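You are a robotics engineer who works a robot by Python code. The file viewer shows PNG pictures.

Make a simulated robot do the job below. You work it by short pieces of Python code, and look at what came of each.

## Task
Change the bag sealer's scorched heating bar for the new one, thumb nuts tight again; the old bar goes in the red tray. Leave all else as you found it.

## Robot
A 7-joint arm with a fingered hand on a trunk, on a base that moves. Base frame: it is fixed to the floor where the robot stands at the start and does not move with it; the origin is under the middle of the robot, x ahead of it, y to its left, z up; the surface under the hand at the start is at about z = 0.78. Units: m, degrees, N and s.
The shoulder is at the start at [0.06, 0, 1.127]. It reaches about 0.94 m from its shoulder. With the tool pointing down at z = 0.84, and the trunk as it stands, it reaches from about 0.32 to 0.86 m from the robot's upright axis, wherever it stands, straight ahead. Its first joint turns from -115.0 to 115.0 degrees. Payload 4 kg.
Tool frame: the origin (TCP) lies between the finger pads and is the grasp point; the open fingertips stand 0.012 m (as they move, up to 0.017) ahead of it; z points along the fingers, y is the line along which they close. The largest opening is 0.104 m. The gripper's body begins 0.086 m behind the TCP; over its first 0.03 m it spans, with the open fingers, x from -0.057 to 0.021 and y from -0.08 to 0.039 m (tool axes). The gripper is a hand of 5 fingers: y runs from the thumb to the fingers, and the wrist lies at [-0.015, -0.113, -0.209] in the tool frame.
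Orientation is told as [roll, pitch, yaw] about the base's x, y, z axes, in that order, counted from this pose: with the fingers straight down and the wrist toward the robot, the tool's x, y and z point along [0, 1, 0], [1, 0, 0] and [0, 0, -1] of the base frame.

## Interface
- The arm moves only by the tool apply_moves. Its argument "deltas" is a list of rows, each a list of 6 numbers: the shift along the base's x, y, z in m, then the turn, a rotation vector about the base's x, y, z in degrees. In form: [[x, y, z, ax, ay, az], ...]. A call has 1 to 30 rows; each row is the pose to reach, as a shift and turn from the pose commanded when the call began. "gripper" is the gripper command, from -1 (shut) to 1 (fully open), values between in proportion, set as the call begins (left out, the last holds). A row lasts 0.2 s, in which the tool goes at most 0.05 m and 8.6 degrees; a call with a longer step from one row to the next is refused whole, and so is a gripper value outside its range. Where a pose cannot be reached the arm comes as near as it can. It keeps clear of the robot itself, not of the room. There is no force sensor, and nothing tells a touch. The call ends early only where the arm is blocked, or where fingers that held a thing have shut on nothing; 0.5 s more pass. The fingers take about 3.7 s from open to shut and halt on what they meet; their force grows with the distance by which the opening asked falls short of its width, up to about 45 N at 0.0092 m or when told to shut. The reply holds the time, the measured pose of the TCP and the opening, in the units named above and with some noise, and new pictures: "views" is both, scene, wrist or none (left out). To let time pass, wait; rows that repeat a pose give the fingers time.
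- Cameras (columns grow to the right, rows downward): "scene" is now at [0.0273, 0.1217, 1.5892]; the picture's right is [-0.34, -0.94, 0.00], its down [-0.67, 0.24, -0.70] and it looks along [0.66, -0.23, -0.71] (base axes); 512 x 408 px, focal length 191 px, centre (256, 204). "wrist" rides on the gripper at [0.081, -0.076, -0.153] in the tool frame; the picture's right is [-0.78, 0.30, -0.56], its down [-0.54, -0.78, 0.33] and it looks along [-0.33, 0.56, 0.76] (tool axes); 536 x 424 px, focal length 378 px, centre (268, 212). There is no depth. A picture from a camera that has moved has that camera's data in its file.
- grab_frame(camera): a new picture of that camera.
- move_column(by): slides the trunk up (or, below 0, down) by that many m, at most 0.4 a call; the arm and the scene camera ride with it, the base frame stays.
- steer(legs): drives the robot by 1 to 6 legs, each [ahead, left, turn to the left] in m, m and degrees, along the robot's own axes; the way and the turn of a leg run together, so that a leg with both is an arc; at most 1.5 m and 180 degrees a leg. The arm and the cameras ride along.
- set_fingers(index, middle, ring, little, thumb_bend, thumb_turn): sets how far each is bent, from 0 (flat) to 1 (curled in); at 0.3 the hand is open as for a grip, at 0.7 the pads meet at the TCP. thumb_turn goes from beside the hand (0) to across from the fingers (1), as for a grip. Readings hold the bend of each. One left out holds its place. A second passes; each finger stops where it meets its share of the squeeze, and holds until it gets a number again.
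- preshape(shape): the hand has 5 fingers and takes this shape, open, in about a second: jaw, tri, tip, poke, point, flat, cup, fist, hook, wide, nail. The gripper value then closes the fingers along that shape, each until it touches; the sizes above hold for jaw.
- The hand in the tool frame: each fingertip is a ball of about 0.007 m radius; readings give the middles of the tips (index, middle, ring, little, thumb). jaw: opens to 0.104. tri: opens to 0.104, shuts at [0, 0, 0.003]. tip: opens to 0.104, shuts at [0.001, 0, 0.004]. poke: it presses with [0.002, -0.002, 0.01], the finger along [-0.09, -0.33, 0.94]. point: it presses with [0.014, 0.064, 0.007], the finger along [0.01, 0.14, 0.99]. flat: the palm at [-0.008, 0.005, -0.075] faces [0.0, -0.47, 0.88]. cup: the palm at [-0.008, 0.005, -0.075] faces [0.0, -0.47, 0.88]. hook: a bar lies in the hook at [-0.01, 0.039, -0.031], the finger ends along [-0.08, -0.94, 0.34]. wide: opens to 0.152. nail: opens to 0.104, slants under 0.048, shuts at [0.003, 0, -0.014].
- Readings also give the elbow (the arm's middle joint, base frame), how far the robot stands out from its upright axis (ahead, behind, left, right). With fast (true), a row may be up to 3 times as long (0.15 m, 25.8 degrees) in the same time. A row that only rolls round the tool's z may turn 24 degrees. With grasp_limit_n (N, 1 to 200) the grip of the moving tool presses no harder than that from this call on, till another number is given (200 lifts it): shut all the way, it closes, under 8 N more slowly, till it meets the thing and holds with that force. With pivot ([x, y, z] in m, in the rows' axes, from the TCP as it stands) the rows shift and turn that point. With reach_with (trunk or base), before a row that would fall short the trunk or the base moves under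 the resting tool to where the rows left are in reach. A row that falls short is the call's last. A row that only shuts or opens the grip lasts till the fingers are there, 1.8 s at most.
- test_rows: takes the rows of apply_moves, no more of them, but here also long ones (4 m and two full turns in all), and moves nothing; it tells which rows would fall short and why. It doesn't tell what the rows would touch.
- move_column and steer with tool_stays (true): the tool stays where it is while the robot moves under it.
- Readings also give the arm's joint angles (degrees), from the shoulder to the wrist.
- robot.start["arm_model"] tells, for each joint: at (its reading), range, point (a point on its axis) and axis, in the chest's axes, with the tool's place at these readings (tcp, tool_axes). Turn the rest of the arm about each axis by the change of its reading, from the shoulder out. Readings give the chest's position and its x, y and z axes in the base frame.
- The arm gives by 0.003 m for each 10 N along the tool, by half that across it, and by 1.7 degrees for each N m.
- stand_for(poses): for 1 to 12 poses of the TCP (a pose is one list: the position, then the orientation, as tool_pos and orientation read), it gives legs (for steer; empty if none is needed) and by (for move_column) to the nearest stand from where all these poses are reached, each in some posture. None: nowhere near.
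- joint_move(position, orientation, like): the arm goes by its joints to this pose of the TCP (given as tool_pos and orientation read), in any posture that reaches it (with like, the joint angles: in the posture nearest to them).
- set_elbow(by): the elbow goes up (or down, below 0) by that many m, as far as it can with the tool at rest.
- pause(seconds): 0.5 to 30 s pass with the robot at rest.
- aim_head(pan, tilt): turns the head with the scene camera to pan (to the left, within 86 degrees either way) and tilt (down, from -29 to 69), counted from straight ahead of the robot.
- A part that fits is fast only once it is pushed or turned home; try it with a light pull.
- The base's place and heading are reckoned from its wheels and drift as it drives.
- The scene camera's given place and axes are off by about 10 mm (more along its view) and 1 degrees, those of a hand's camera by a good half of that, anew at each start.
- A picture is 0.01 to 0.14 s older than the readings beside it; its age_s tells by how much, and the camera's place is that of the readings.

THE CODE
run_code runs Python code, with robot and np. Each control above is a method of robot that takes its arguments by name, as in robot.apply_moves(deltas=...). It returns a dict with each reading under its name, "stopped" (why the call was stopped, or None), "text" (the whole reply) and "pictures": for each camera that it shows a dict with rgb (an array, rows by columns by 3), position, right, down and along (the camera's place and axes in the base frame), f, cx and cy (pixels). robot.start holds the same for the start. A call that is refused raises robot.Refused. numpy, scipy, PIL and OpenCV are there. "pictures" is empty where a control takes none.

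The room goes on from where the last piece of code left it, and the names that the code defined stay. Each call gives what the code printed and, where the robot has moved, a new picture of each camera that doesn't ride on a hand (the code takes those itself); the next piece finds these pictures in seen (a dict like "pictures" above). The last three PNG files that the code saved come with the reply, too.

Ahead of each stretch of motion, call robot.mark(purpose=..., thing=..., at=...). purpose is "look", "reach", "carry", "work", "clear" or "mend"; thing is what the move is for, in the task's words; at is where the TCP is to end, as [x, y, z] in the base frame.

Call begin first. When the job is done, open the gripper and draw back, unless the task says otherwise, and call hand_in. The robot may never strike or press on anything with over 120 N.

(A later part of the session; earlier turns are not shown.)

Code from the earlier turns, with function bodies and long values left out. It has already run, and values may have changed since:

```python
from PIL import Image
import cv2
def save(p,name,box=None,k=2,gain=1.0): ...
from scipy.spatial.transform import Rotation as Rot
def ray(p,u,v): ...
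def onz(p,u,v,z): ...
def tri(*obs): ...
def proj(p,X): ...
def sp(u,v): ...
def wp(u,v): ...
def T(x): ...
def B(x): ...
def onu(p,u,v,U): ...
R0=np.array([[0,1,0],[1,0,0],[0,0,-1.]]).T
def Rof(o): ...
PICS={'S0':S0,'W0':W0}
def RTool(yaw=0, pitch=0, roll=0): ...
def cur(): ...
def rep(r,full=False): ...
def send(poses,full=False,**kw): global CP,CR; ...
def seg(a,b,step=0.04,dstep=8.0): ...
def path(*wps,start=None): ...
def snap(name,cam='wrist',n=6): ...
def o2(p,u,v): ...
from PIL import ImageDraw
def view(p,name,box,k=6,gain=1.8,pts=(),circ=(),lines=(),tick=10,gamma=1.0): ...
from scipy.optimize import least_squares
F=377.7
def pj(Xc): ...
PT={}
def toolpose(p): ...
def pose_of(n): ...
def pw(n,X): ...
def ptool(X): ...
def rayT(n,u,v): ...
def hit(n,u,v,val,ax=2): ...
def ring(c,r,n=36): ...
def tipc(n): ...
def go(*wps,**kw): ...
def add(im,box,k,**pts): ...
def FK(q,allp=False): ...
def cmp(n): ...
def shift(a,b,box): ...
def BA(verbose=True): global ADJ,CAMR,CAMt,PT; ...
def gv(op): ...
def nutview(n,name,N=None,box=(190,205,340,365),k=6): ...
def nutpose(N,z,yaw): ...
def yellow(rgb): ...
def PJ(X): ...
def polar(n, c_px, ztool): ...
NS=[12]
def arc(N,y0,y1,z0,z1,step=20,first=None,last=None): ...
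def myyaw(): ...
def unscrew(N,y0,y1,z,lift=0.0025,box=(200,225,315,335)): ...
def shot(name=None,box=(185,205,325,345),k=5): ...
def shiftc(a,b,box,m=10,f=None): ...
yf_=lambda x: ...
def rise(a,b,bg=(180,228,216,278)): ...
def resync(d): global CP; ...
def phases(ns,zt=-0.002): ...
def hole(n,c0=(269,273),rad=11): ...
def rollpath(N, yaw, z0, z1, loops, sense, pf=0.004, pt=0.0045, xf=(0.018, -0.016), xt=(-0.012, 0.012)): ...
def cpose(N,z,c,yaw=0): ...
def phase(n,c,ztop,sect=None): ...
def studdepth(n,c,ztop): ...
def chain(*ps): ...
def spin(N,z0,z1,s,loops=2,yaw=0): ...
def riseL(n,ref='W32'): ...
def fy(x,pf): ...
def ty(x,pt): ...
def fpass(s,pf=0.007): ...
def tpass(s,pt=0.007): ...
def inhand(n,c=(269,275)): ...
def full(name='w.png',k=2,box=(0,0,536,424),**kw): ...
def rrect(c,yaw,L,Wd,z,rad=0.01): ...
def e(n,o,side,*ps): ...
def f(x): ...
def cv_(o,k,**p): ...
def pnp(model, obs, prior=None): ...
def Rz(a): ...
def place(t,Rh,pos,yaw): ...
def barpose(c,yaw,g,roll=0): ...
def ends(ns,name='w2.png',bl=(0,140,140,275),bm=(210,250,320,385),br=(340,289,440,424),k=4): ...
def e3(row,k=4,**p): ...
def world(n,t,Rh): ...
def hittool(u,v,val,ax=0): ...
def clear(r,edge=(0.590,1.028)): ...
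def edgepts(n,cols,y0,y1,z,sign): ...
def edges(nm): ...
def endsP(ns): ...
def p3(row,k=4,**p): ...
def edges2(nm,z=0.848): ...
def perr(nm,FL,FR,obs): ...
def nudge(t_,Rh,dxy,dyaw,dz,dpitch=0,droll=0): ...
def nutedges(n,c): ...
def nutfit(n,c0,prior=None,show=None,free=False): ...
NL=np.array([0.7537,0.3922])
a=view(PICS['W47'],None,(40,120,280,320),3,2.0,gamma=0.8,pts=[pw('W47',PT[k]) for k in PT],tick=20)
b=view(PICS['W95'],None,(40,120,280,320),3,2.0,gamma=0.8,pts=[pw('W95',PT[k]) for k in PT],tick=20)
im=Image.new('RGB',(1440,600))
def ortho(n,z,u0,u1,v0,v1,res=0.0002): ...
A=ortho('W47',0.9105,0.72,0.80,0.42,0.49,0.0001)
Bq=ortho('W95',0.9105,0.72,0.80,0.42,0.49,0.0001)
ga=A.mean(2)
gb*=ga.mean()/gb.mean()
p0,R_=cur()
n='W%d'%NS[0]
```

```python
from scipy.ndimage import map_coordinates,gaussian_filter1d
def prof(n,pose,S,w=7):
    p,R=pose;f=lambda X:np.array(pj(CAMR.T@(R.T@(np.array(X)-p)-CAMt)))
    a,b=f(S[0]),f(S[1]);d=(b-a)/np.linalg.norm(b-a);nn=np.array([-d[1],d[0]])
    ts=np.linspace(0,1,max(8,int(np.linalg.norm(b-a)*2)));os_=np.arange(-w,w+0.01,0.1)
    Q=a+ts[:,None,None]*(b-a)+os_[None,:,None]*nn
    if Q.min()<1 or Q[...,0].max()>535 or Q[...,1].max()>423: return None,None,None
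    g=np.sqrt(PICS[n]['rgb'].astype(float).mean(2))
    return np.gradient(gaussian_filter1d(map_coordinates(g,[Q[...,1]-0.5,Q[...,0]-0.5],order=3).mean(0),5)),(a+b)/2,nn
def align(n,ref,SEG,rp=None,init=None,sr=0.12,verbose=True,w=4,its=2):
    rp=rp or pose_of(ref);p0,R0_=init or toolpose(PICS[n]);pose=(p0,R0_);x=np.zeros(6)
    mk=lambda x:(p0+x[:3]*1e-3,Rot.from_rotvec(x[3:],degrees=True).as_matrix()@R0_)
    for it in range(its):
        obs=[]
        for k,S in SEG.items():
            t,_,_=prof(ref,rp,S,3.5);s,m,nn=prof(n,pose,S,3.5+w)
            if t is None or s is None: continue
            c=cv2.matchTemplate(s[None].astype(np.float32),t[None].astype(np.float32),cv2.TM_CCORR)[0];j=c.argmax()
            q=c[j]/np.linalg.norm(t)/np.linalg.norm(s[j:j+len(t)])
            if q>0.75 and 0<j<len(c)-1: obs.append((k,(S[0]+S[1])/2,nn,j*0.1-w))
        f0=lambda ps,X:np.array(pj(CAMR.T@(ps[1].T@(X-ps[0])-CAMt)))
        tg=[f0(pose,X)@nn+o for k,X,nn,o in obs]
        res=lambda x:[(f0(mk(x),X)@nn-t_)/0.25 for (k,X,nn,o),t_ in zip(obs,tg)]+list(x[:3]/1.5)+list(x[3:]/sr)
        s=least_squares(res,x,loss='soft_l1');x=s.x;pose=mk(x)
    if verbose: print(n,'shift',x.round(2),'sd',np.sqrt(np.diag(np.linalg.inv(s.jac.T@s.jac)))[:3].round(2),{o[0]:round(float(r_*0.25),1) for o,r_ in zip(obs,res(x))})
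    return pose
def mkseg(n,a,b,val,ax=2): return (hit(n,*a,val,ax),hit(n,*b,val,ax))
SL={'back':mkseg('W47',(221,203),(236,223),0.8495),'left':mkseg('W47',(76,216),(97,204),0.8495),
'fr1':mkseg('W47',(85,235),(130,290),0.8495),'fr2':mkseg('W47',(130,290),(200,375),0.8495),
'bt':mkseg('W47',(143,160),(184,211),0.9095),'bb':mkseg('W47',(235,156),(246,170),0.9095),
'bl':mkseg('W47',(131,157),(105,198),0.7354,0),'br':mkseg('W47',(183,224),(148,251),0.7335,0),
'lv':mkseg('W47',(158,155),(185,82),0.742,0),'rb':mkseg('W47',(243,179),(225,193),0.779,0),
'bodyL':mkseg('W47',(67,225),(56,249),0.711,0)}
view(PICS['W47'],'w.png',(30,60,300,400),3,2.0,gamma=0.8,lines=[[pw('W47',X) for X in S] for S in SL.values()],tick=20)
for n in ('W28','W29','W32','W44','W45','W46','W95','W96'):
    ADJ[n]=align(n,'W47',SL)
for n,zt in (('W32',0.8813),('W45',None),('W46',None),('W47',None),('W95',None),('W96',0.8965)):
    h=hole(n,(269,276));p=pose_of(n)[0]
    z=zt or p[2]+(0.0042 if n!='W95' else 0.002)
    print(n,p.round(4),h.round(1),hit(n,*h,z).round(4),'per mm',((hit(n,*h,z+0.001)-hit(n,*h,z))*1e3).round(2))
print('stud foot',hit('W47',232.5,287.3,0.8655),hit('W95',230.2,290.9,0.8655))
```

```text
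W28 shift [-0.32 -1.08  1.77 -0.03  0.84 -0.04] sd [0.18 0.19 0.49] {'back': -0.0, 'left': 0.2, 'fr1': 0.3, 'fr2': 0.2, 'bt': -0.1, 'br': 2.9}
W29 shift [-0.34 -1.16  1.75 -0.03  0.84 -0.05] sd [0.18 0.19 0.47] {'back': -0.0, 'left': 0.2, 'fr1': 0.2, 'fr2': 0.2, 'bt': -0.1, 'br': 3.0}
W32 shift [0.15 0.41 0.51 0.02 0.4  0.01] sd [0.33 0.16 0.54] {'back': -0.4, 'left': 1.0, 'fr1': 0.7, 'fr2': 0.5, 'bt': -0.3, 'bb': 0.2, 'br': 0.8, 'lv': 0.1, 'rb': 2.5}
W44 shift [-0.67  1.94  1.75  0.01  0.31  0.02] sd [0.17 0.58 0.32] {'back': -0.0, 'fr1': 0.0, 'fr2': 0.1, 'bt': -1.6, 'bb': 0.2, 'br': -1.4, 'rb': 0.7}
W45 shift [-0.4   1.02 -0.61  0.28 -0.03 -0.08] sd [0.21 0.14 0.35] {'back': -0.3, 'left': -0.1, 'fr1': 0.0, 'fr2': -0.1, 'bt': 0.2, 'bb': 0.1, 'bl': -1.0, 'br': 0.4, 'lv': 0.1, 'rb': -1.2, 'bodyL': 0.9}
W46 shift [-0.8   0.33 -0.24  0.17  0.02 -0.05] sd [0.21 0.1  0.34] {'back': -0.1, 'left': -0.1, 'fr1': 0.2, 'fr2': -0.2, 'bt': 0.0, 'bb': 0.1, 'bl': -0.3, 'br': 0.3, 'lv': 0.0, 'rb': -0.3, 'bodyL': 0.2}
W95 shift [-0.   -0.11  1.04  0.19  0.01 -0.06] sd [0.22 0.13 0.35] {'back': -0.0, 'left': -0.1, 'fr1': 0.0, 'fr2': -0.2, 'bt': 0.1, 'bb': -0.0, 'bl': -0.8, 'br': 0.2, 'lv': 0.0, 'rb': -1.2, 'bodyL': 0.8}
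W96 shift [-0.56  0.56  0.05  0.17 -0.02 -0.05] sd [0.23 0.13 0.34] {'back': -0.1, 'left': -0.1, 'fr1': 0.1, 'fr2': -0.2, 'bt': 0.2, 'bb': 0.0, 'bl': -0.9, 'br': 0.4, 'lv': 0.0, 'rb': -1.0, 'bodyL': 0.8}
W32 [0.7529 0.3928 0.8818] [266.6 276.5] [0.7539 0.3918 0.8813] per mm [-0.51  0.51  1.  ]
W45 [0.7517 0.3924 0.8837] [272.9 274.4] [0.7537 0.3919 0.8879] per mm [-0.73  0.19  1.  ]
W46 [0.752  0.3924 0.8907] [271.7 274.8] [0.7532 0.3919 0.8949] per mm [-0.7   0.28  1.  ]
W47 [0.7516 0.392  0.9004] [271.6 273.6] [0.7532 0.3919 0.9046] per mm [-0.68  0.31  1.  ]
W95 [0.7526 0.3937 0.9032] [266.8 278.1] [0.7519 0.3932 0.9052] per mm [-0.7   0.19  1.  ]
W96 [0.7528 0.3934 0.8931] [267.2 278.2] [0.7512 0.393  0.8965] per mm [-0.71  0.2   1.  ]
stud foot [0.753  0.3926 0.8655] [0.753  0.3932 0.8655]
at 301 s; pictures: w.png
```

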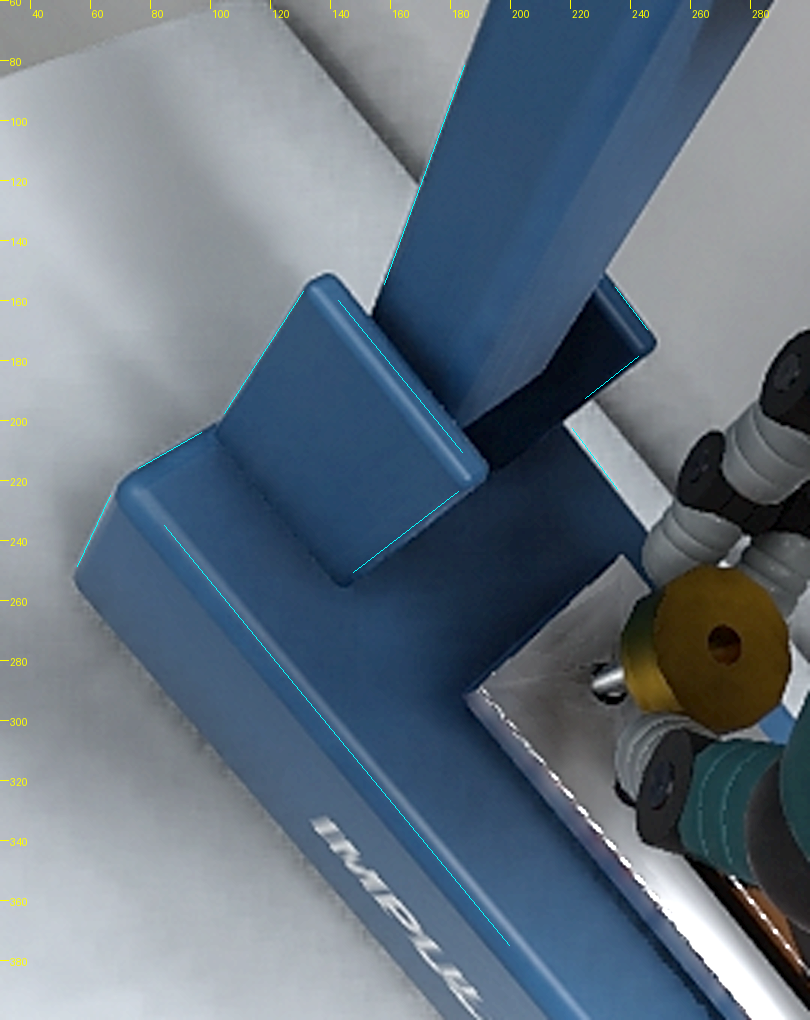

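```python
p0,R_=cur();q=p0[:2]+[0.0019,-0.0006]
r=send([(np.r_[p0[:2]+[0.0004,0],0.8945],R_),(np.r_[q+[0.0003,0],0.8965],R_),(np.r_[q,0.895],R_),(np.r_[q,0.893],R_),(np.r_[q,0.891],R_),(np.r_[q,0.8895],R_)],full=True)
shot('w.png',(180,225,310,335),7);n='W%d'%NS[0];ADJ[n]=align(n,'W47',SL);h=hole(n,(267,278));print(h,pose_of(n)[0],hit(n,*h,pose_of(n)[0][2]+0.003));nutfit(n,(267,278));
```

```text
t 302.4 stopped None posT [0.7539 0.3931 0.8908] rpyT [-0.2  0.2 29.7] open 0.0181 cmdT [0.7556 0.3925 0.8895]
  bend [0.64, 0.65, 1.0, 1.0, 0.62, 1.0] tips [[0.0074, 0.0144, 0.0034], [-0.0086, 0.0141, 0.0025], [-0.0247, -0.0052, -0.0662], [-0.0363, -0.0059, -0.0718], [0.0008, -0.021, 0.0037]]
  q [-1.1, 71.2, 17.6, 76.2, 59.1, -0.3, -87.5] elbowT [0.4792 0.2185 1.3795] base [0.1634, 0.1718, -20.5] chest [0.16, 0.1714, 1.2692]
W97 read [-1.688   0.5449  1.3   ] cam [-3.1227  1.0101  0.6   ] fk [-1.4794 -0.2489  1.6424] adj [-2.6678  0.1363  0.9055]
W97 shift [ 1.69  0.67  0.14  0.18 -0.02 -0.06] sd [0.23 0.13 0.36] {'back': -0.2, 'left': -0.1, 'fr1': 0.1, 'fr2': -0.2, 'bt': 0.1, 'bb': 0.1, 'bl': -1.0, 'br': 0.4, 'lv': 0.0, 'rb': -1.0, 'bodyL': 1.0}
[266.9058 280.504 ] [0.7546 0.3933 0.8905] [0.7524 0.3921 0.8935]
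W97 top [-0.4 -1.9 -2.1] tilt [-0.7 -1.8] ph 17.4 R,H [13.7  12.01] bottom [-0.8 -1.7 12.9] sdz 0.6 cost 34.9 74
at 302 s; pictures: scene, w.png
```

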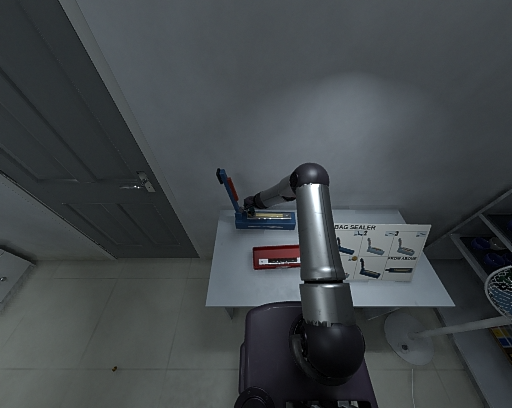

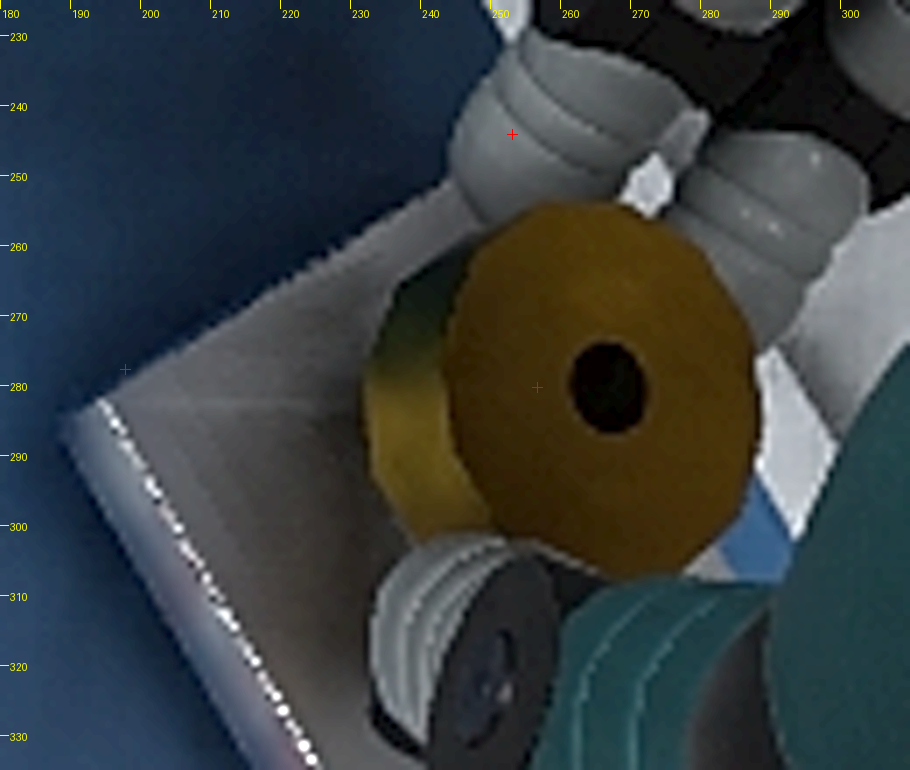

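```python
p0,R_=cur();q=p0[:2]+[-0.0014,-0.0003]
r=send([(np.r_[q,z],R_) for z in (0.8875,0.885,0.883,0.881)],full=True)
shot('w.png',(180,225,310,335),7);n='W%d'%NS[0];ADJ[n]=align(n,'W47',SL);h=hole(n,(267,278));print(h,pose_of(n)[0],hit(n,*h,0.885));nutfit(n,(267,278));
for k in ('W40','W41','W42','W43','W44'): print(k,PICS[k]['cmd'][0],Rot.from_matrix(PICS[k]['cmd'][1]@R0.T).as_euler('xyz',degrees=True)[2].round())
ims=[view(PICS[k],None,(235,245,305,315),5,2.0,gamma=0.8) for k in ('W29','W32','W38','W41','W42','W43','W44',n)]
im=Image.new('RGB',(1400,700))
for i,a in enumerate(ims): im.paste(a,(350*(i%4),350*(i//4)))
im.save('c.png')
```

```text
t 303.5 stopped None posT [0.7559 0.3932 0.883 ] rpyT [-0.2  0.1 29.8] open 0.0199 cmdT [0.7542 0.3922 0.881 ]
  bend [0.63, 0.64, 1.0, 1.0, 0.61, 1.0] tips [[0.0086, 0.0156, 0.0043], [-0.0101, 0.0154, 0.0035], [-0.0247, -0.0052, -0.0662], [-0.0363, -0.0059, -0.0718], [0.0005, -0.0192, 0.0026]]
  q [-0.1, 72.5, 19.1, 75.8, 58.1, -1.3, -88.0] elbowT [0.4806 0.2126 1.3732] base [0.1634, 0.1718, -20.5] chest [0.1599, 0.1716, 1.2688]
W98 read [1.6685 1.0249 2.    ] cam [-0.4496  1.0285  1.9   ] fk [-0.9551 -0.7059  2.3765] adj [0.4759 0.4011 1.9913]
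W98 shift [-0.62  0.41 -0.31  0.21 -0.01 -0.06] sd [0.22 0.14 0.36] {'back': -0.3, 'left': -0.1, 'fr1': 0.1, 'fr2': -0.2, 'bt': 0.1, 'bb': 0.2, 'bl': -1.0, 'br': 0.6, 'lv': 0.0, 'rb': -1.0, 'bodyL': 1.0}
[266.9827 277.2609] [0.7541 0.393  0.8827] [0.7534 0.3929 0.885 ]
W98 top [-0.  -0.4 -2.1] tilt [ 1.4 -4.4] ph 16.9 R,H [13.7  12.01] bottom [-1.2 -0.8 12.8] sdz 0.6 cost 89.3 83
W40 [0.7524 0.392  0.885 ] 30.0
W41 [0.7525 0.3928 0.883 ] 0.0
W42 [0.7525 0.3928 0.881 ] 0.0
W43 [0.7524 0.3926 0.885 ] 10.0
W44 [0.7526 0.393  0.8805] -8.0
at 303 s; pictures: scene, w.png, c.png
```

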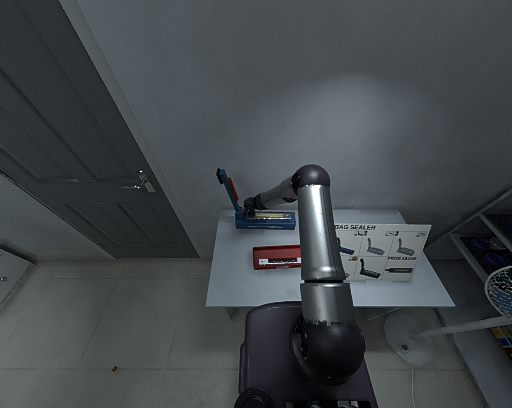

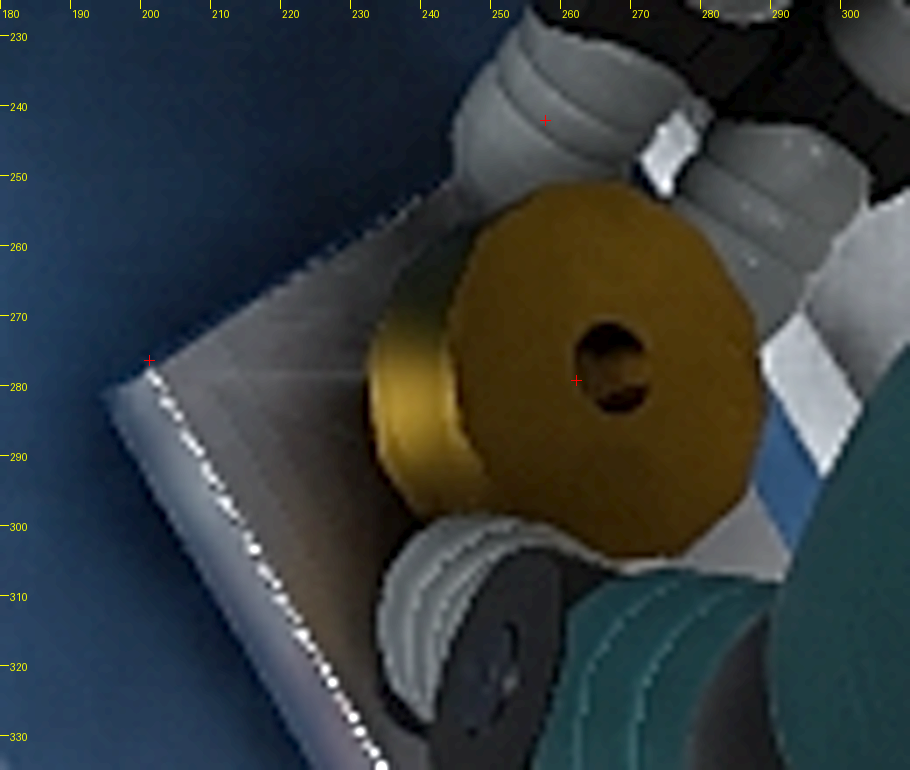

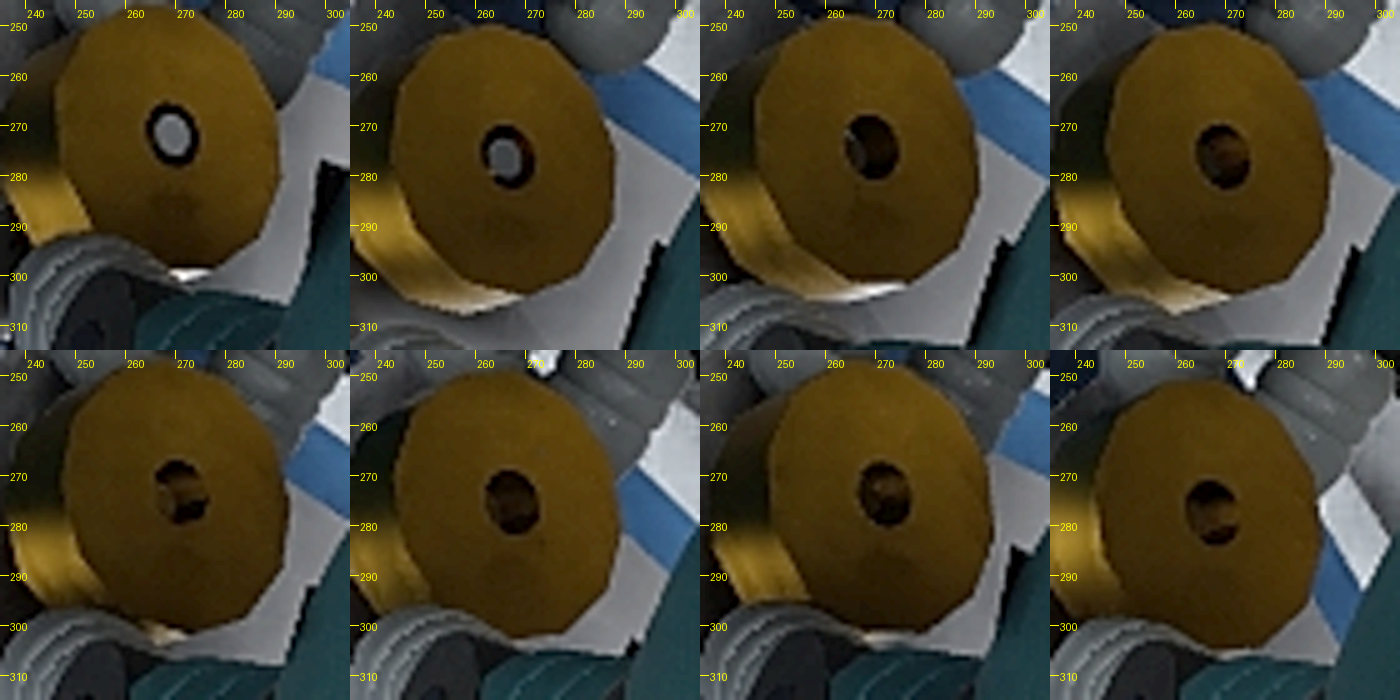

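```python
NL=np.array([0.754,0.3923]);G=np.array([-0.0003,0.0005,0])
robot.mark(purpose='work',thing='left thumb nut',at=list(B([*NL,0.879])))
print(phase(n,h,0.885))
r=send([nutpose(NL,0.8805,30)]+arc(NL,30,-12,0.8805,0.880,13,first=[6],last=[6]),gripper=gv(0.012),grasp_limit_n=12,full=True)
shot('w.png',(180,225,310,335),7);n='W%d'%NS[0];h=hole(n,(267,278));print(h,pose_of(n)[0],hit(n,*h,0.885),phase(n,h,0.885));nutfit(n,(267,278));
```

```text
{'tool': np.float64(14.6), 'world': np.float64(15.1), 'amp': np.float64(0.13), 'n': 303, 'r': np.float64(13.61)}
t 305.2 stopped None posT [0.7549 0.3927 0.881 ] rpyT [ -0.1  -0.1 -12. ] open 0.02 cmdT [0.7536 0.3927 0.88  ]
  bend [0.64, 0.65, 1.0, 1.0, 0.62, 1.0] tips [[0.0086, 0.0156, 0.0043], [-0.0093, 0.0152, 0.0028], [-0.0249, -0.0044, -0.0662], [-0.037, -0.0061, -0.0702], [-0.0021, -0.0192, 0.0021]]
  q [-4.6, 74.4, 26.2, 75.8, 75.0, -35.4, -69.6] elbowT [0.4841 0.2366 1.361 ] base [0.1634, 0.1718, -20.5] chest [0.1606, 0.1711, 1.2679]
W99 read [ 1.3495 -0.0171  1.    ] cam [ 0.0743 -0.2319 -0.1   ] fk [ 0.0549 -1.1704  2.7519] adj [ 0.858  -0.3391  0.6389]
[268.3538 277.503 ] [0.7544 0.3924 0.8806] [0.7531 0.3931 0.885 ] {'tool': np.float64(11.5), 'world': np.float64(6.5), 'amp': np.float64(0.14), 'n': 249, 'r': np.float64(13.57)}
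W99 top [-0.8  0.6 -1.4] tilt [ 0.3 -5. ] ph 15.1 R,H [13.7  11.99] bottom [-2.1  0.5 13.6] sdz 0.8 cost 157.2 73
at 305 s; pictures: scene, w.png
```

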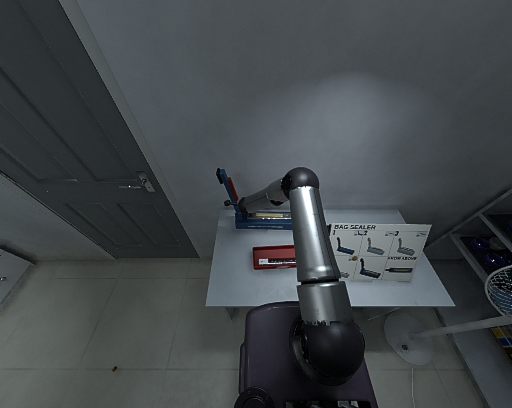

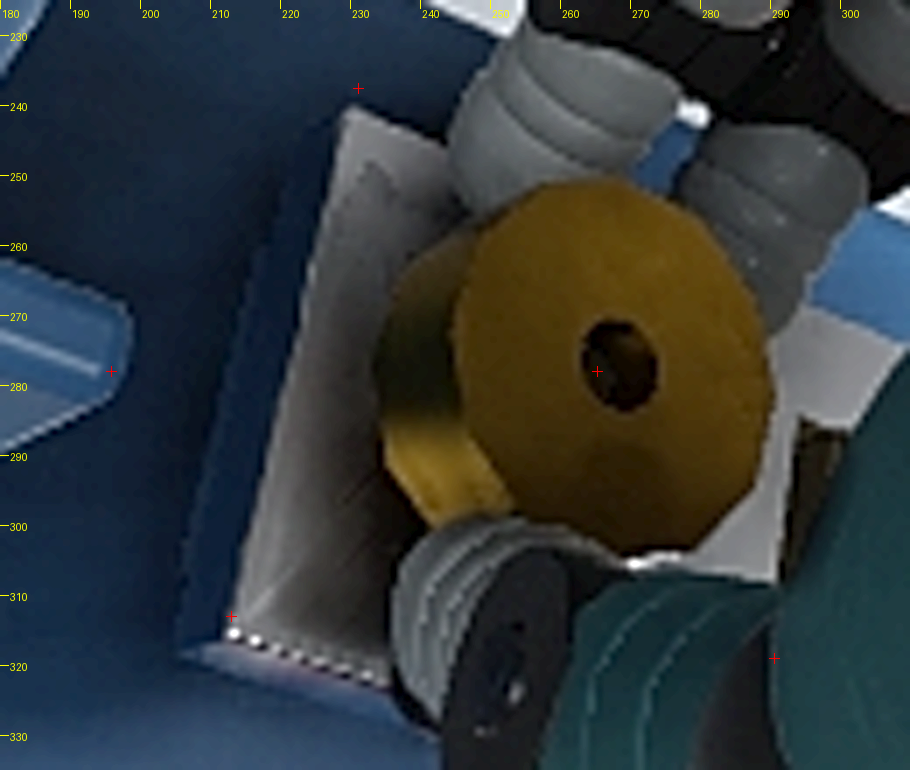

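```python
r=send([nutpose(NL,0.8808,-12)],gripper=gv(0.036))
r=send([nutpose(NL,0.8825,-6),nutpose(NL,0.8835,0)])
r=spin(NL,0.8835,0.8827,-1,3,0)
shot('w.png',(180,225,310,335),7);n='W%d'%NS[0];h=hole(n,(267,276));print(h,pose_of(n)[0],phase(n,h,0.884),riseL(n),riseL('W41'),riseL('W38'))
```

```text
t 306.6 stopped None posT [0.7544 0.3921 0.8827] rpyT [ -0.5   0.  -11.8] open 0.0382 cmdT [0.7536 0.3927 0.8808]
t 307.5 stopped None posT [0.7542 0.3926 0.8853] rpyT [-0.4  0.1 -0.2] open 0.0382 cmdT [0.7535 0.3926 0.8835]
t 312.7 stopped None posT [0.7609 0.38   0.8824] rpyT [ 0.   0.  -0.1] open 0.0364 cmdT [0.7625 0.3788 0.8831]
t 318.0 stopped None posT [0.7528 0.3938 0.8821] rpyT [ 0.  -0.1 -0.2] open 0.0334 cmdT [0.7535 0.3926 0.8827]
W100 read [-0.6963  1.2246 -0.6   ] cam [0.0026 0.512  0.4   ] fk [-1.9955  0.2845  0.5663] adj [-0.4211  0.7485 -0.0733]
[268.7515 277.1978] [0.7531 0.3933 0.8826] {'tool': np.float64(19.7), 'world': np.float64(10.0), 'amp': np.float64(0.14), 'n': 289, 'r': np.float64(13.65)} (array([ 2.1584, -0.3373]), array([ 1.6584, -1.4623]), 2.05) (array([ 2.6055, -0.8084]), array([ 2.6055, -1.6834]), 2.54) (array([ 3.69  , -1.1607]), array([ 3.315 , -1.2857]), 3.49)
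at 318 s; pictures: scene, w.png
```

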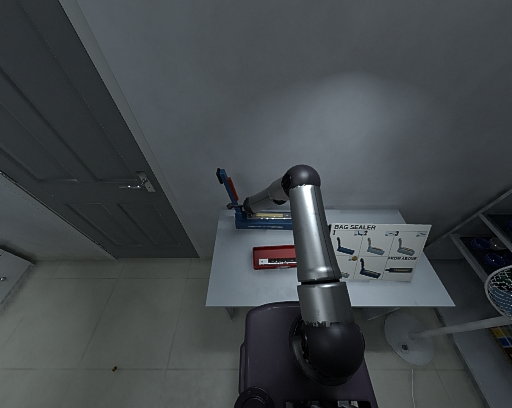

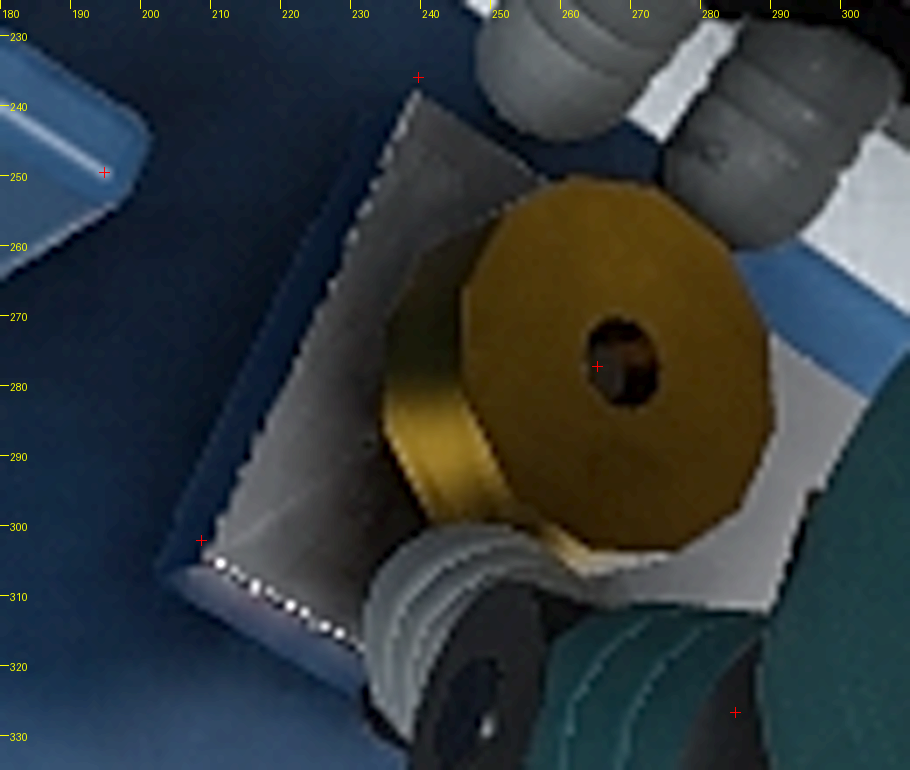

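```python
def holes(ns,name='c.png',w=10,k=12):
    im=Image.new('RGB',(2*w*k*min(6,len(ns)),2*w*k*((len(ns)+5)//6)))
    for i,n in enumerate(ns):
        h=hole(n,(268,276));M=np.array([[1/k,0,h[0]-w-0.5+0.5/k],[0,1/k,h[1]-w-0.5+0.5/k]])
        a=cv2.warpAffine(PICS[n]['rgb'],M,(2*w*k,2*w*k),flags=cv2.INTER_CUBIC|cv2.WARP_INVERSE_MAP)
        a=Image.fromarray(np.clip(255*(a/255.)**0.7*2.6,0,255).astype(np.uint8));ImageDraw.Draw(a).text((3,3),n,fill='white');im.paste(a,(2*w*k*(i%6),2*w*k*(i//6)))
    im.save(name)
holes(['W29','W32','W33','W34','W35','W36','W37','W38','W39','W41','W99','W100'])
```

```text
at 318 s; pictures: c.png
```

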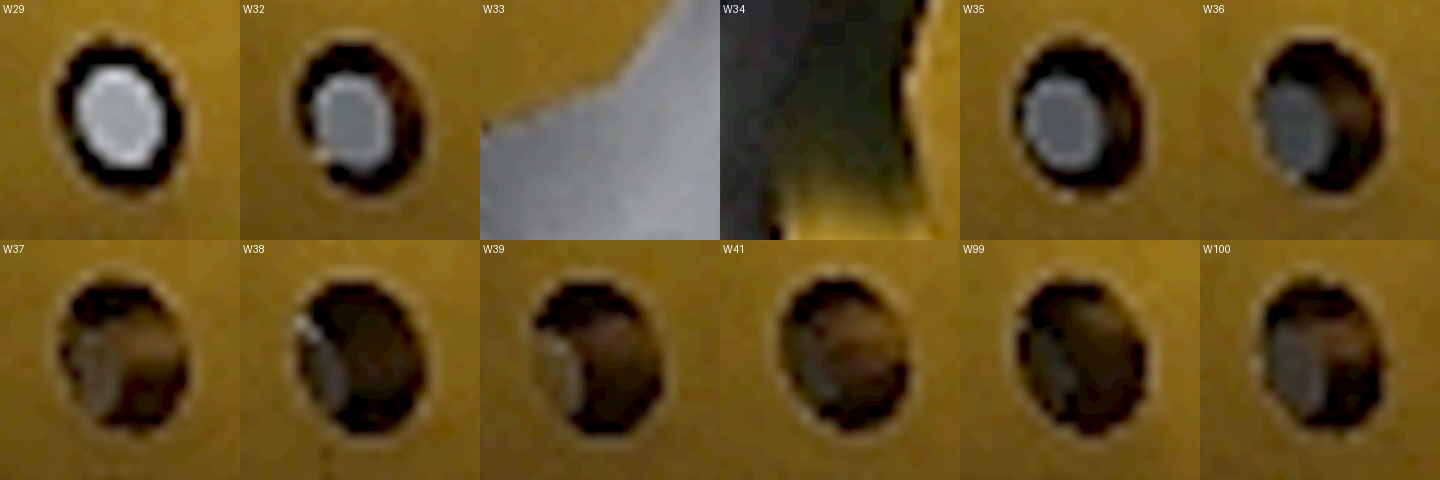

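```python
r=spin(NL,0.8827,0.8808,-1,6,0)
shot('w.png',(180,225,310,335),7);n='W%d'%NS[0];h=hole(n,(267,276));print(h,pose_of(n)[0],phase(n,h,0.882),riseL(n))
holes(['W29','W32','W35','W36','W100',n])
```

```text
t 323.2 stopped None posT [0.7621 0.3797 0.8812] rpyT [ 0.   0.  -0.1] open 0.0357 cmdT [0.7625 0.3788 0.8822]
t 328.5 stopped None posT [0.7423 0.4106 0.8828] rpyT [-0.  -0.2 -0.2] open 0.0378 cmdT [0.7395 0.4093 0.8817]
t 333.7 stopped None posT [0.7695 0.3805 0.8801] rpyT [ 0.1  0.  -0.1] open 0.0374 cmdT [0.7704 0.3803 0.8813]
t 338.8 stopped None posT [0.7559 0.3918 0.8805] rpyT [ 0.1 -0.1 -0.2] open 0.0348 cmdT [0.7535 0.3926 0.8808]
W101 read [ 2.3971 -0.8421 -0.3   ] cam [-0.1854  0.4436 -1.    ] fk [ 0.2286 -1.9075  1.1637] adj [ 1.0166 -0.2869 -0.6479]
[266.2132 278.4228] [0.7545 0.3923 0.8802] {'tool': np.float64(18.0), 'world': np.float64(11.8), 'amp': np.float64(0.17), 'n': 290, 'r': np.float64(13.57)} (array([ 0.4951, -0.1123]), array([ 0.4951, -0.4873]), 0.68)
at 339 s; pictures: scene, w.png, c.png
```

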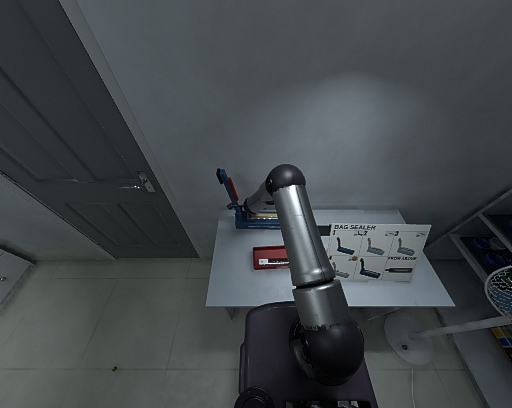

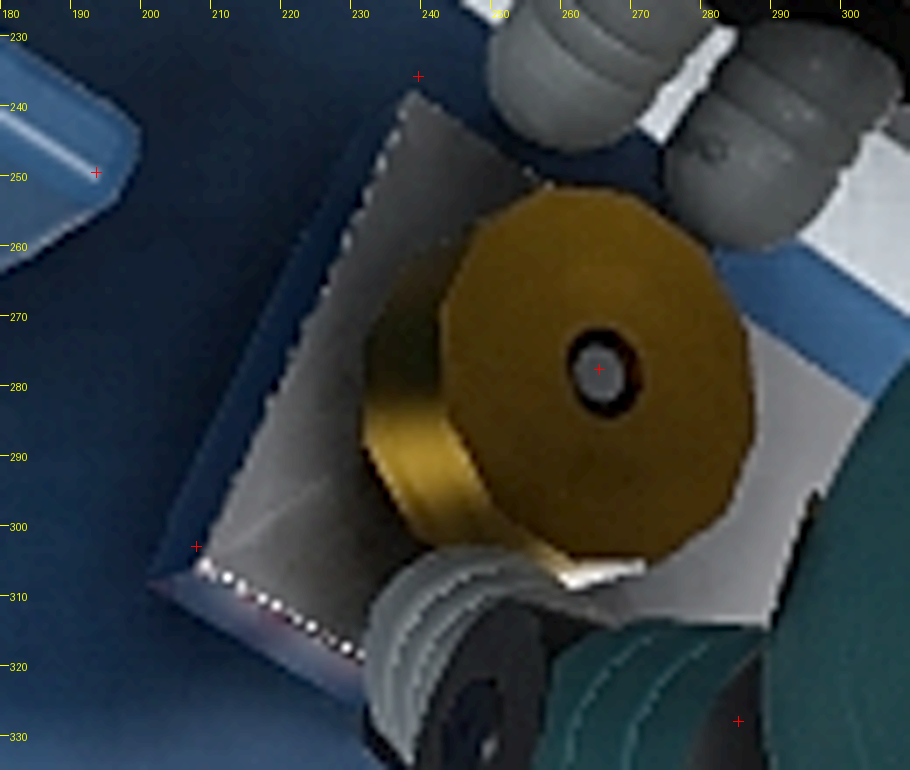

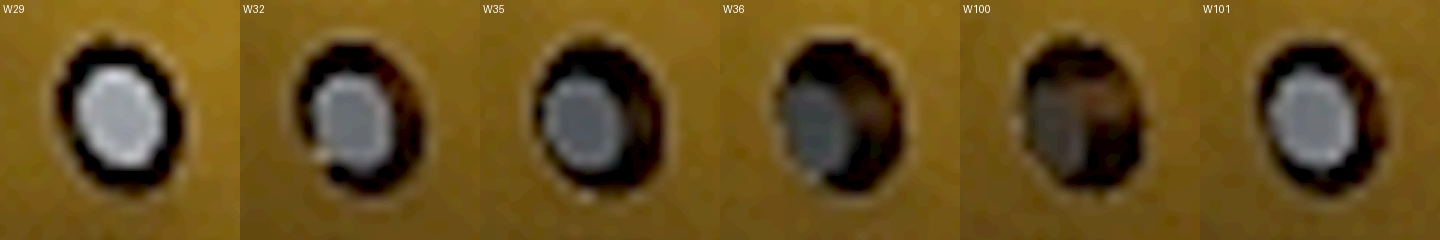

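```python
def stroke(N,y0,y1,z,force,dz=0.0,ztop=0.881,opn=True):
    yaw=myyaw();z0=cur()[0][2]
    if opn: r=send([nutpose(N,z0+0.0005,yaw)],gripper=gv(0.031))
    r=send(arc(N,yaw,y0,z0+0.0005,z,21,last=[10,4] if abs(y0-yaw)>40 else [5]),gripper=gv(0.031),full=True);assert not r['stopped']
    r=send([nutpose(N,z,y0)],gripper=gv(0.012),grasp_limit_n=force)
    shot();n=('W%d'%NS[0]);h=hole(n,(268,275));print('  before',h.round(1),{k:float(v) for k,v in phase(n,h,ztop).items()})
    r=send(arc(N,y0,y1,z,z+dz,21 if abs(y1-y0)>60 else 13,first=[7],last=[6]),full=True)
    shot('w.png',(180,225,310,335),7);n=('W%d'%NS[0]);h=hole(n,(268,275));print('  after',h.round(1),{k:float(v) for k,v in phase(n,h,ztop+dz).items()})
    return n
G=np.array([-0.0005,0.001,0])
n=stroke(NL,35,-12,0.8787,22,opn=False)
holes(['W29','W32','W35','W36','W101',n])
```

```text
t 339.9 stopped None posT [0.7522 0.3919 0.8792] rpyT [ 0.   0.1 34.7] open 0.0324 cmdT [0.7529 0.3921 0.8787]
  bend [0.58, 0.58, 0.95, 0.96, 0.57, 1.0] tips [[0.0083, 0.0223, 0.0033], [-0.0093, 0.0224, 0.0042], [-0.0251, -0.0064, -0.0562], [-0.0356, -0.008, -0.0605], [-0.0008, -0.0232, 0.0024]]
  q [1.7, 73.6, 20.6, 74.8, 37.3, 1.8, -73.3] elbowT [0.4824 0.2008 1.3653] base [0.1633, 0.1718, -20.5] chest [0.1596, 0.1729, 1.2691]
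t 341.4 stopped None posT [0.7527 0.3933 0.8781] rpyT [ 0.1  0.1 34.7] open 0.0205 cmdT [0.7529 0.3921 0.8787]
W102 read [-0.2355  1.2101 -0.6   ] cam [-1.1322  0.3838 -0.1   ] fk [-1.5518  0.2983  0.787 ] adj [-0.9306  0.5449 -0.4869]
  before [271.6 276.3] {'tool': 20.6, 'world': 14.1, 'amp': 0.11, 'n': 306.0, 'r': 13.47}
t 343.0 stopped None posT [0.7536 0.3942 0.8802] rpyT [ -0.1  -0.2 -12.3] open 0.019 cmdT [0.7531 0.393  0.8787]
  bend [0.64, 0.62, 1.0, 1.0, 0.62, 1.0] tips [[0.0092, 0.0154, 0.0031], [-0.0096, 0.0181, 0.0041], [-0.0247, -0.0042, -0.0663], [-0.0371, -0.0061, -0.0704], [0.0003, -0.0171, 0.0023]]
  q [-17.5, 71.3, 6.0, 75.7, 87.2, -23.1, -64.5] elbowT [0.4678 0.3108 1.3787] base [0.1634, 0.1718, -20.5] chest [0.1603, 0.1727, 1.2702]
W103 read [0.4894 1.2294 1.5   ] cam [-0.2562  1.3137 -0.9   ] fk [-0.419  -0.7137  0.7204] adj [0.0321 0.9483 0.4699]
  after [270.8 276.7] {'tool': 21.4, 'world': 26.2, 'amp': 0.12, 'n': 247.0, 'r': 13.63}
at 343 s; pictures: scene, w.png, c.png
```

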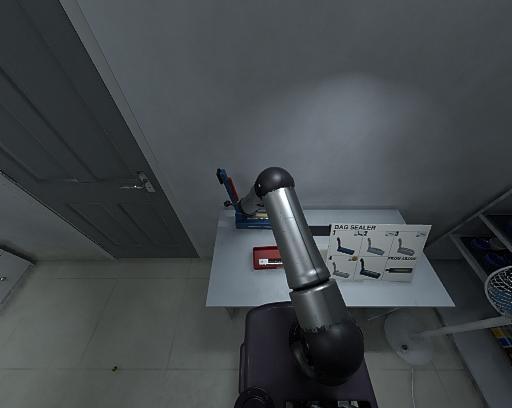

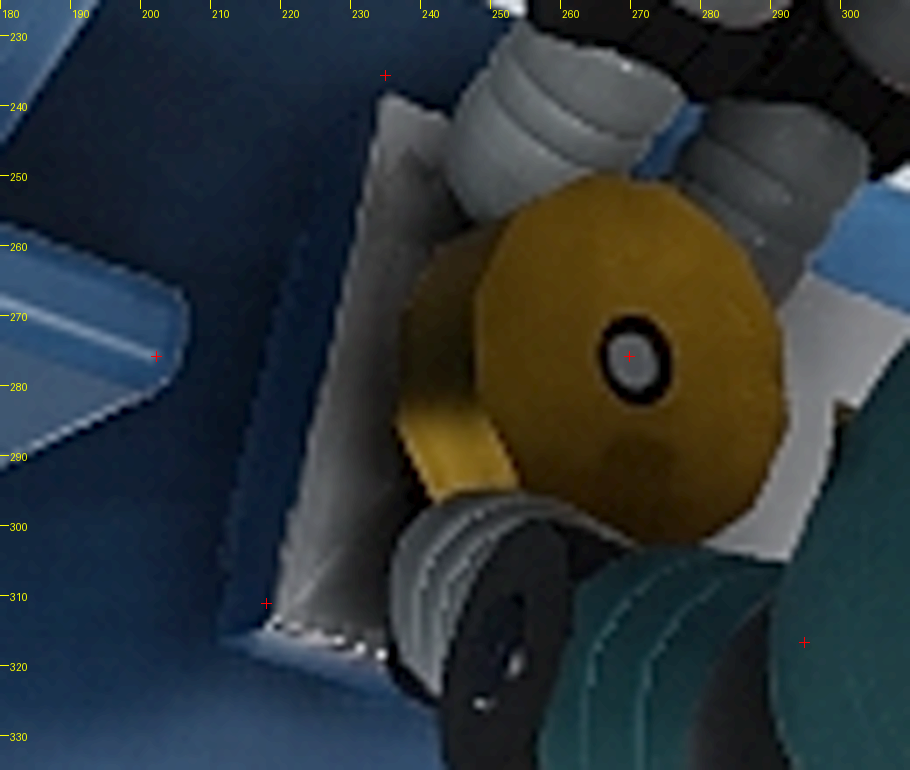

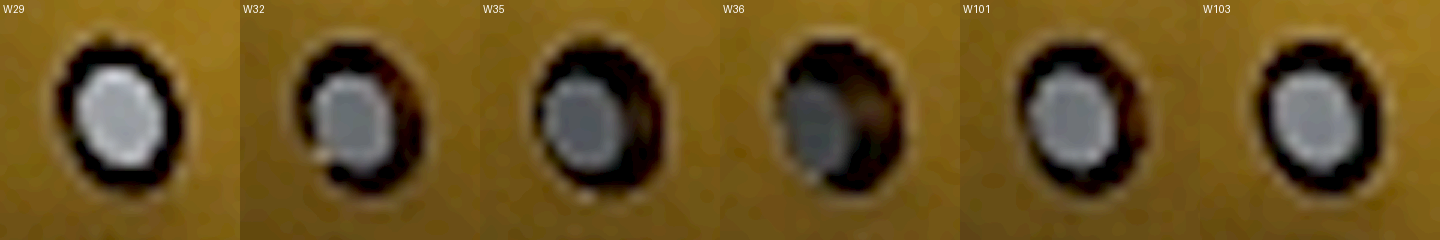

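```python
n=stroke(NL,35,-12,0.8787,22)
holes(['W28','W29','W30','W31','W103',n])
```

```text
t 344.5 stopped None posT [0.7523 0.3938 0.8793] rpyT [ -0.2  -0.1 -12.1] open 0.0315 cmdT [0.7531 0.393  0.8792]
t 345.8 stopped None posT [0.7526 0.3918 0.8787] rpyT [-0.1 -0.1 34.8] open 0.032 cmdT [0.7529 0.3921 0.8787]
  bend [0.59, 0.59, 0.95, 0.96, 0.57, 1.0] tips [[0.0091, 0.0218, 0.0049], [-0.0079, 0.0219, 0.0023], [-0.0261, -0.0073, -0.0561], [-0.0363, -0.0077, -0.0622], [-0.0003, -0.0229, 0.0028]]
  q [2.3, 73.9, 21.5, 75.0, 32.4, 1.2, -69.4] elbowT [0.484  0.1997 1.3666] base [0.1634, 0.1718, -20.5] chest [0.1595, 0.1715, 1.2708]
t 347.2 stopped None posT [0.7537 0.3917 0.8787] rpyT [ 0.   0.  34.8] open 0.0215 cmdT [0.7529 0.3921 0.8787]
W104 read [ 0.7902 -0.4385  0.    ] cam [-1.0808 -0.3424 -0.5   ] fk [-0.8183 -0.977   0.1877] adj [-0.1233 -0.5764 -0.2065]
  before [271.  274.6] {'tool': 11.8, 'world': 23.0, 'amp': 0.1, 'n': 304.0, 'r': 13.55}
t 348.8 stopped None posT [0.7528 0.3933 0.879 ] rpyT [  0.1   0.1 -12. ] open 0.0195 cmdT [0.7531 0.393  0.8787]
  bend [0.63, 0.63, 1.0, 1.0, 0.63, 1.0] tips [[0.0079, 0.0164, 0.0036], [-0.0086, 0.0169, 0.0042], [-0.0244, -0.0043, -0.0647], [-0.0373, -0.0065, -0.07], [0.0017, -0.0162, 0.0032]]
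  q [-19.6, 71.0, 2.5, 75.8, 90.8, -20.6, -65.5] elbowT [0.4587 0.3237 1.3829] base [0.1634, 0.1719, -20.5] chest [0.161, 0.1737, 1.269]
W105 read [-0.339   0.2893  0.3   ] cam [0.0257 1.4163 1.1   ] fk [-1.4276 -1.5302  0.827 ] adj [-0.3464  0.8759  0.6146]
  after [270.6 275.5] {'tool': 8.0, 'world': 9.9, 'amp': 0.13, 'n': 249.0, 'r': 13.66}
at 349 s; pictures: scene, w.png, c.png
```

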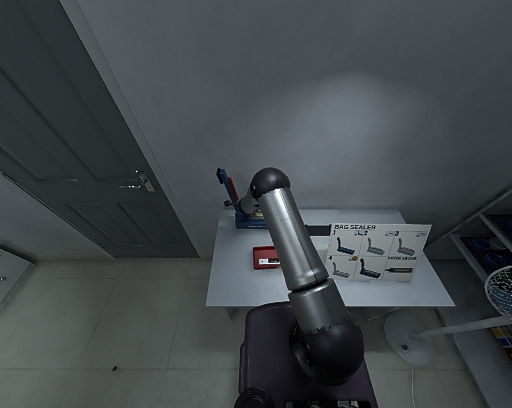

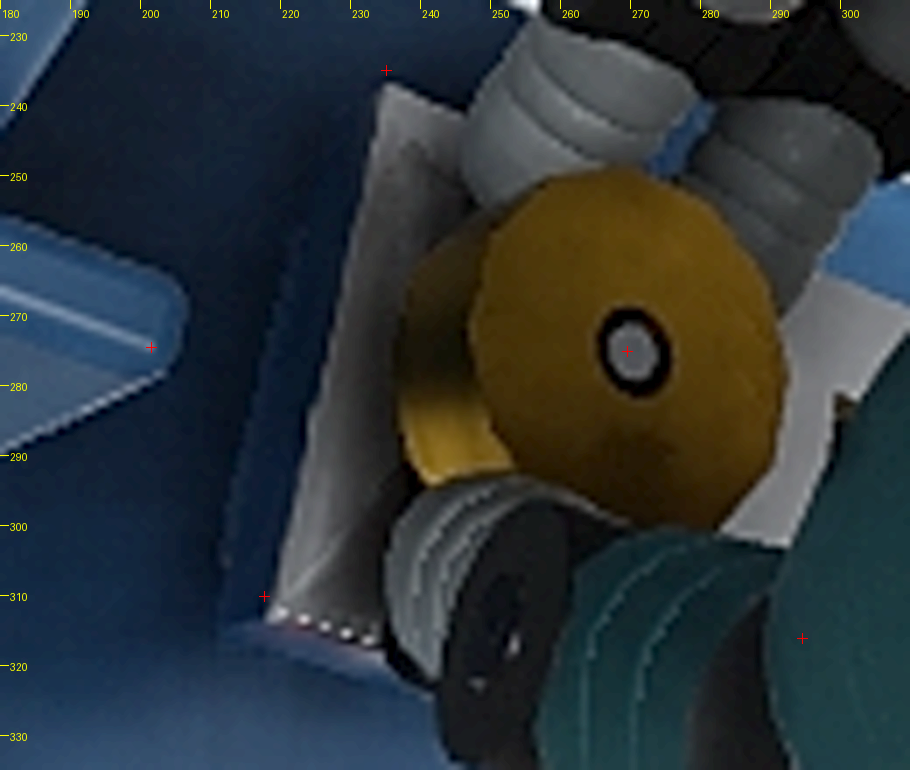

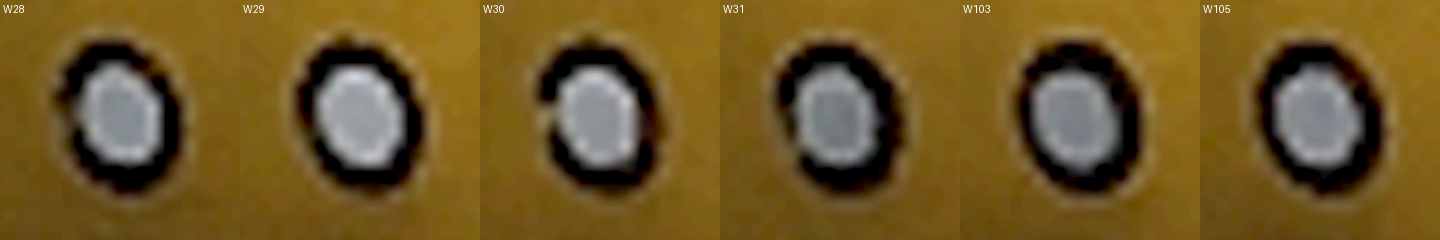

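```python
def dot(n):
    h=hole(n,(269,275));a=PICS[n]['rgb'].astype(float);yy,xx=np.mgrid[:424,:536]+0.5
    m=(xx-h[0])**2+(yy-h[1])**2<5.2**2;b=a[...,2];ref=np.percentile(b[m],85)
    w_=np.clip((b-0.35*ref)/(0.3*ref),0,1)*m
    return (np.array([(w_*xx).sum(),(w_*yy).sum()])/w_.sum()-h).round(2)
n=stroke(NL,35,-12,0.8787,22)
holes(['W28','W29','W30','W103','W105',n])
for k in ['W28','W29','W30','W31','W32','W101','W102','W103','W104','W105','W106',n]: print(k,dot(k))
```

```text
t 350.2 stopped None posT [0.7533 0.393  0.8799] rpyT [  0.    0.2 -12. ] open 0.0303 cmdT [0.7531 0.393  0.8792]
t 351.7 stopped None posT [0.753  0.3928 0.8787] rpyT [-0.2  0.  34.9] open 0.0322 cmdT [0.7529 0.3921 0.8787]
  bend [0.58, 0.58, 0.95, 0.96, 0.58, 1.0] tips [[0.0088, 0.0232, 0.0037], [-0.0092, 0.0228, 0.0043], [-0.0249, -0.0074, -0.055], [-0.0364, -0.0081, -0.0622], [-0.0002, -0.0241, 0.0023]]
  q [1.9, 73.7, 20.9, 74.8, 35.9, 1.7, -72.5] elbowT [0.4833 0.2024 1.3668] base [0.1634, 0.1718, -20.5] chest [0.1604, 0.1721, 1.2694]
t 353.1 stopped None posT [0.753  0.3934 0.8788] rpyT [-0.1 -0.1 34.8] open 0.0181 cmdT [0.7529 0.3921 0.8787]
W106 read [0.0806 1.2187 0.1   ] cam [-1.6021  0.2128 -0.1   ] fk [-1.4759 -0.1334  0.5988] adj [-0.6531  0.5535  0.1009]
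  before [270.6 276.6] {'tool': 22.3, 'world': 12.5, 'amp': 0.12, 'n': 300.0, 'r': 13.46}
t 354.7 stopped None posT [0.7546 0.3935 0.8791] rpyT [  0.1  -0.1 -12.2] open 0.018 cmdT [0.7531 0.393  0.8787]
  bend [0.64, 0.63, 1.0, 1.0, 0.62, 1.0] tips [[0.0092, 0.0148, 0.0046], [-0.0084, 0.0149, 0.004], [-0.0256, -0.004, -0.0659], [-0.0365, -0.0051, -0.0704], [0.0, -0.0176, 0.0036]]
  q [-20.6, 71.0, 1.2, 75.8, 90.8, -19.8, -64.3] elbowT [0.4577 0.3307 1.3832] base [0.1634, 0.1718, -20.5] chest [0.1604, 0.1728, 1.2688]
W107 read [1.4892 0.5291 0.4   ] cam [1.0169 1.0321 0.5   ] fk [-0.7116  0.5675  1.2706] adj [1.2756 0.7324 0.4884]
  after [270.3 277.4] {'tool': 22.3, 'world': 25.5, 'amp': 0.12, 'n': 238.0, 'r': 13.67}
W28 [ 0.07 -0.38]
W29 [ 0.02 -0.26]
W30 [-0.23 -0.24]
W31 [-0.44 -0.3 ]
W32 [-0.6   0.21]
W101 [-0.5  -0.08]
W102 [-0.77  0.07]
W103 [-0.39 -0.03]
W104 [-0.54 -0.19]
W105 [-0.24 -0.21]
W106 [-0.35  0.06]
W107 [-0.11 -0.44]
at 355 s; pictures: scene, w.png, c.png
```

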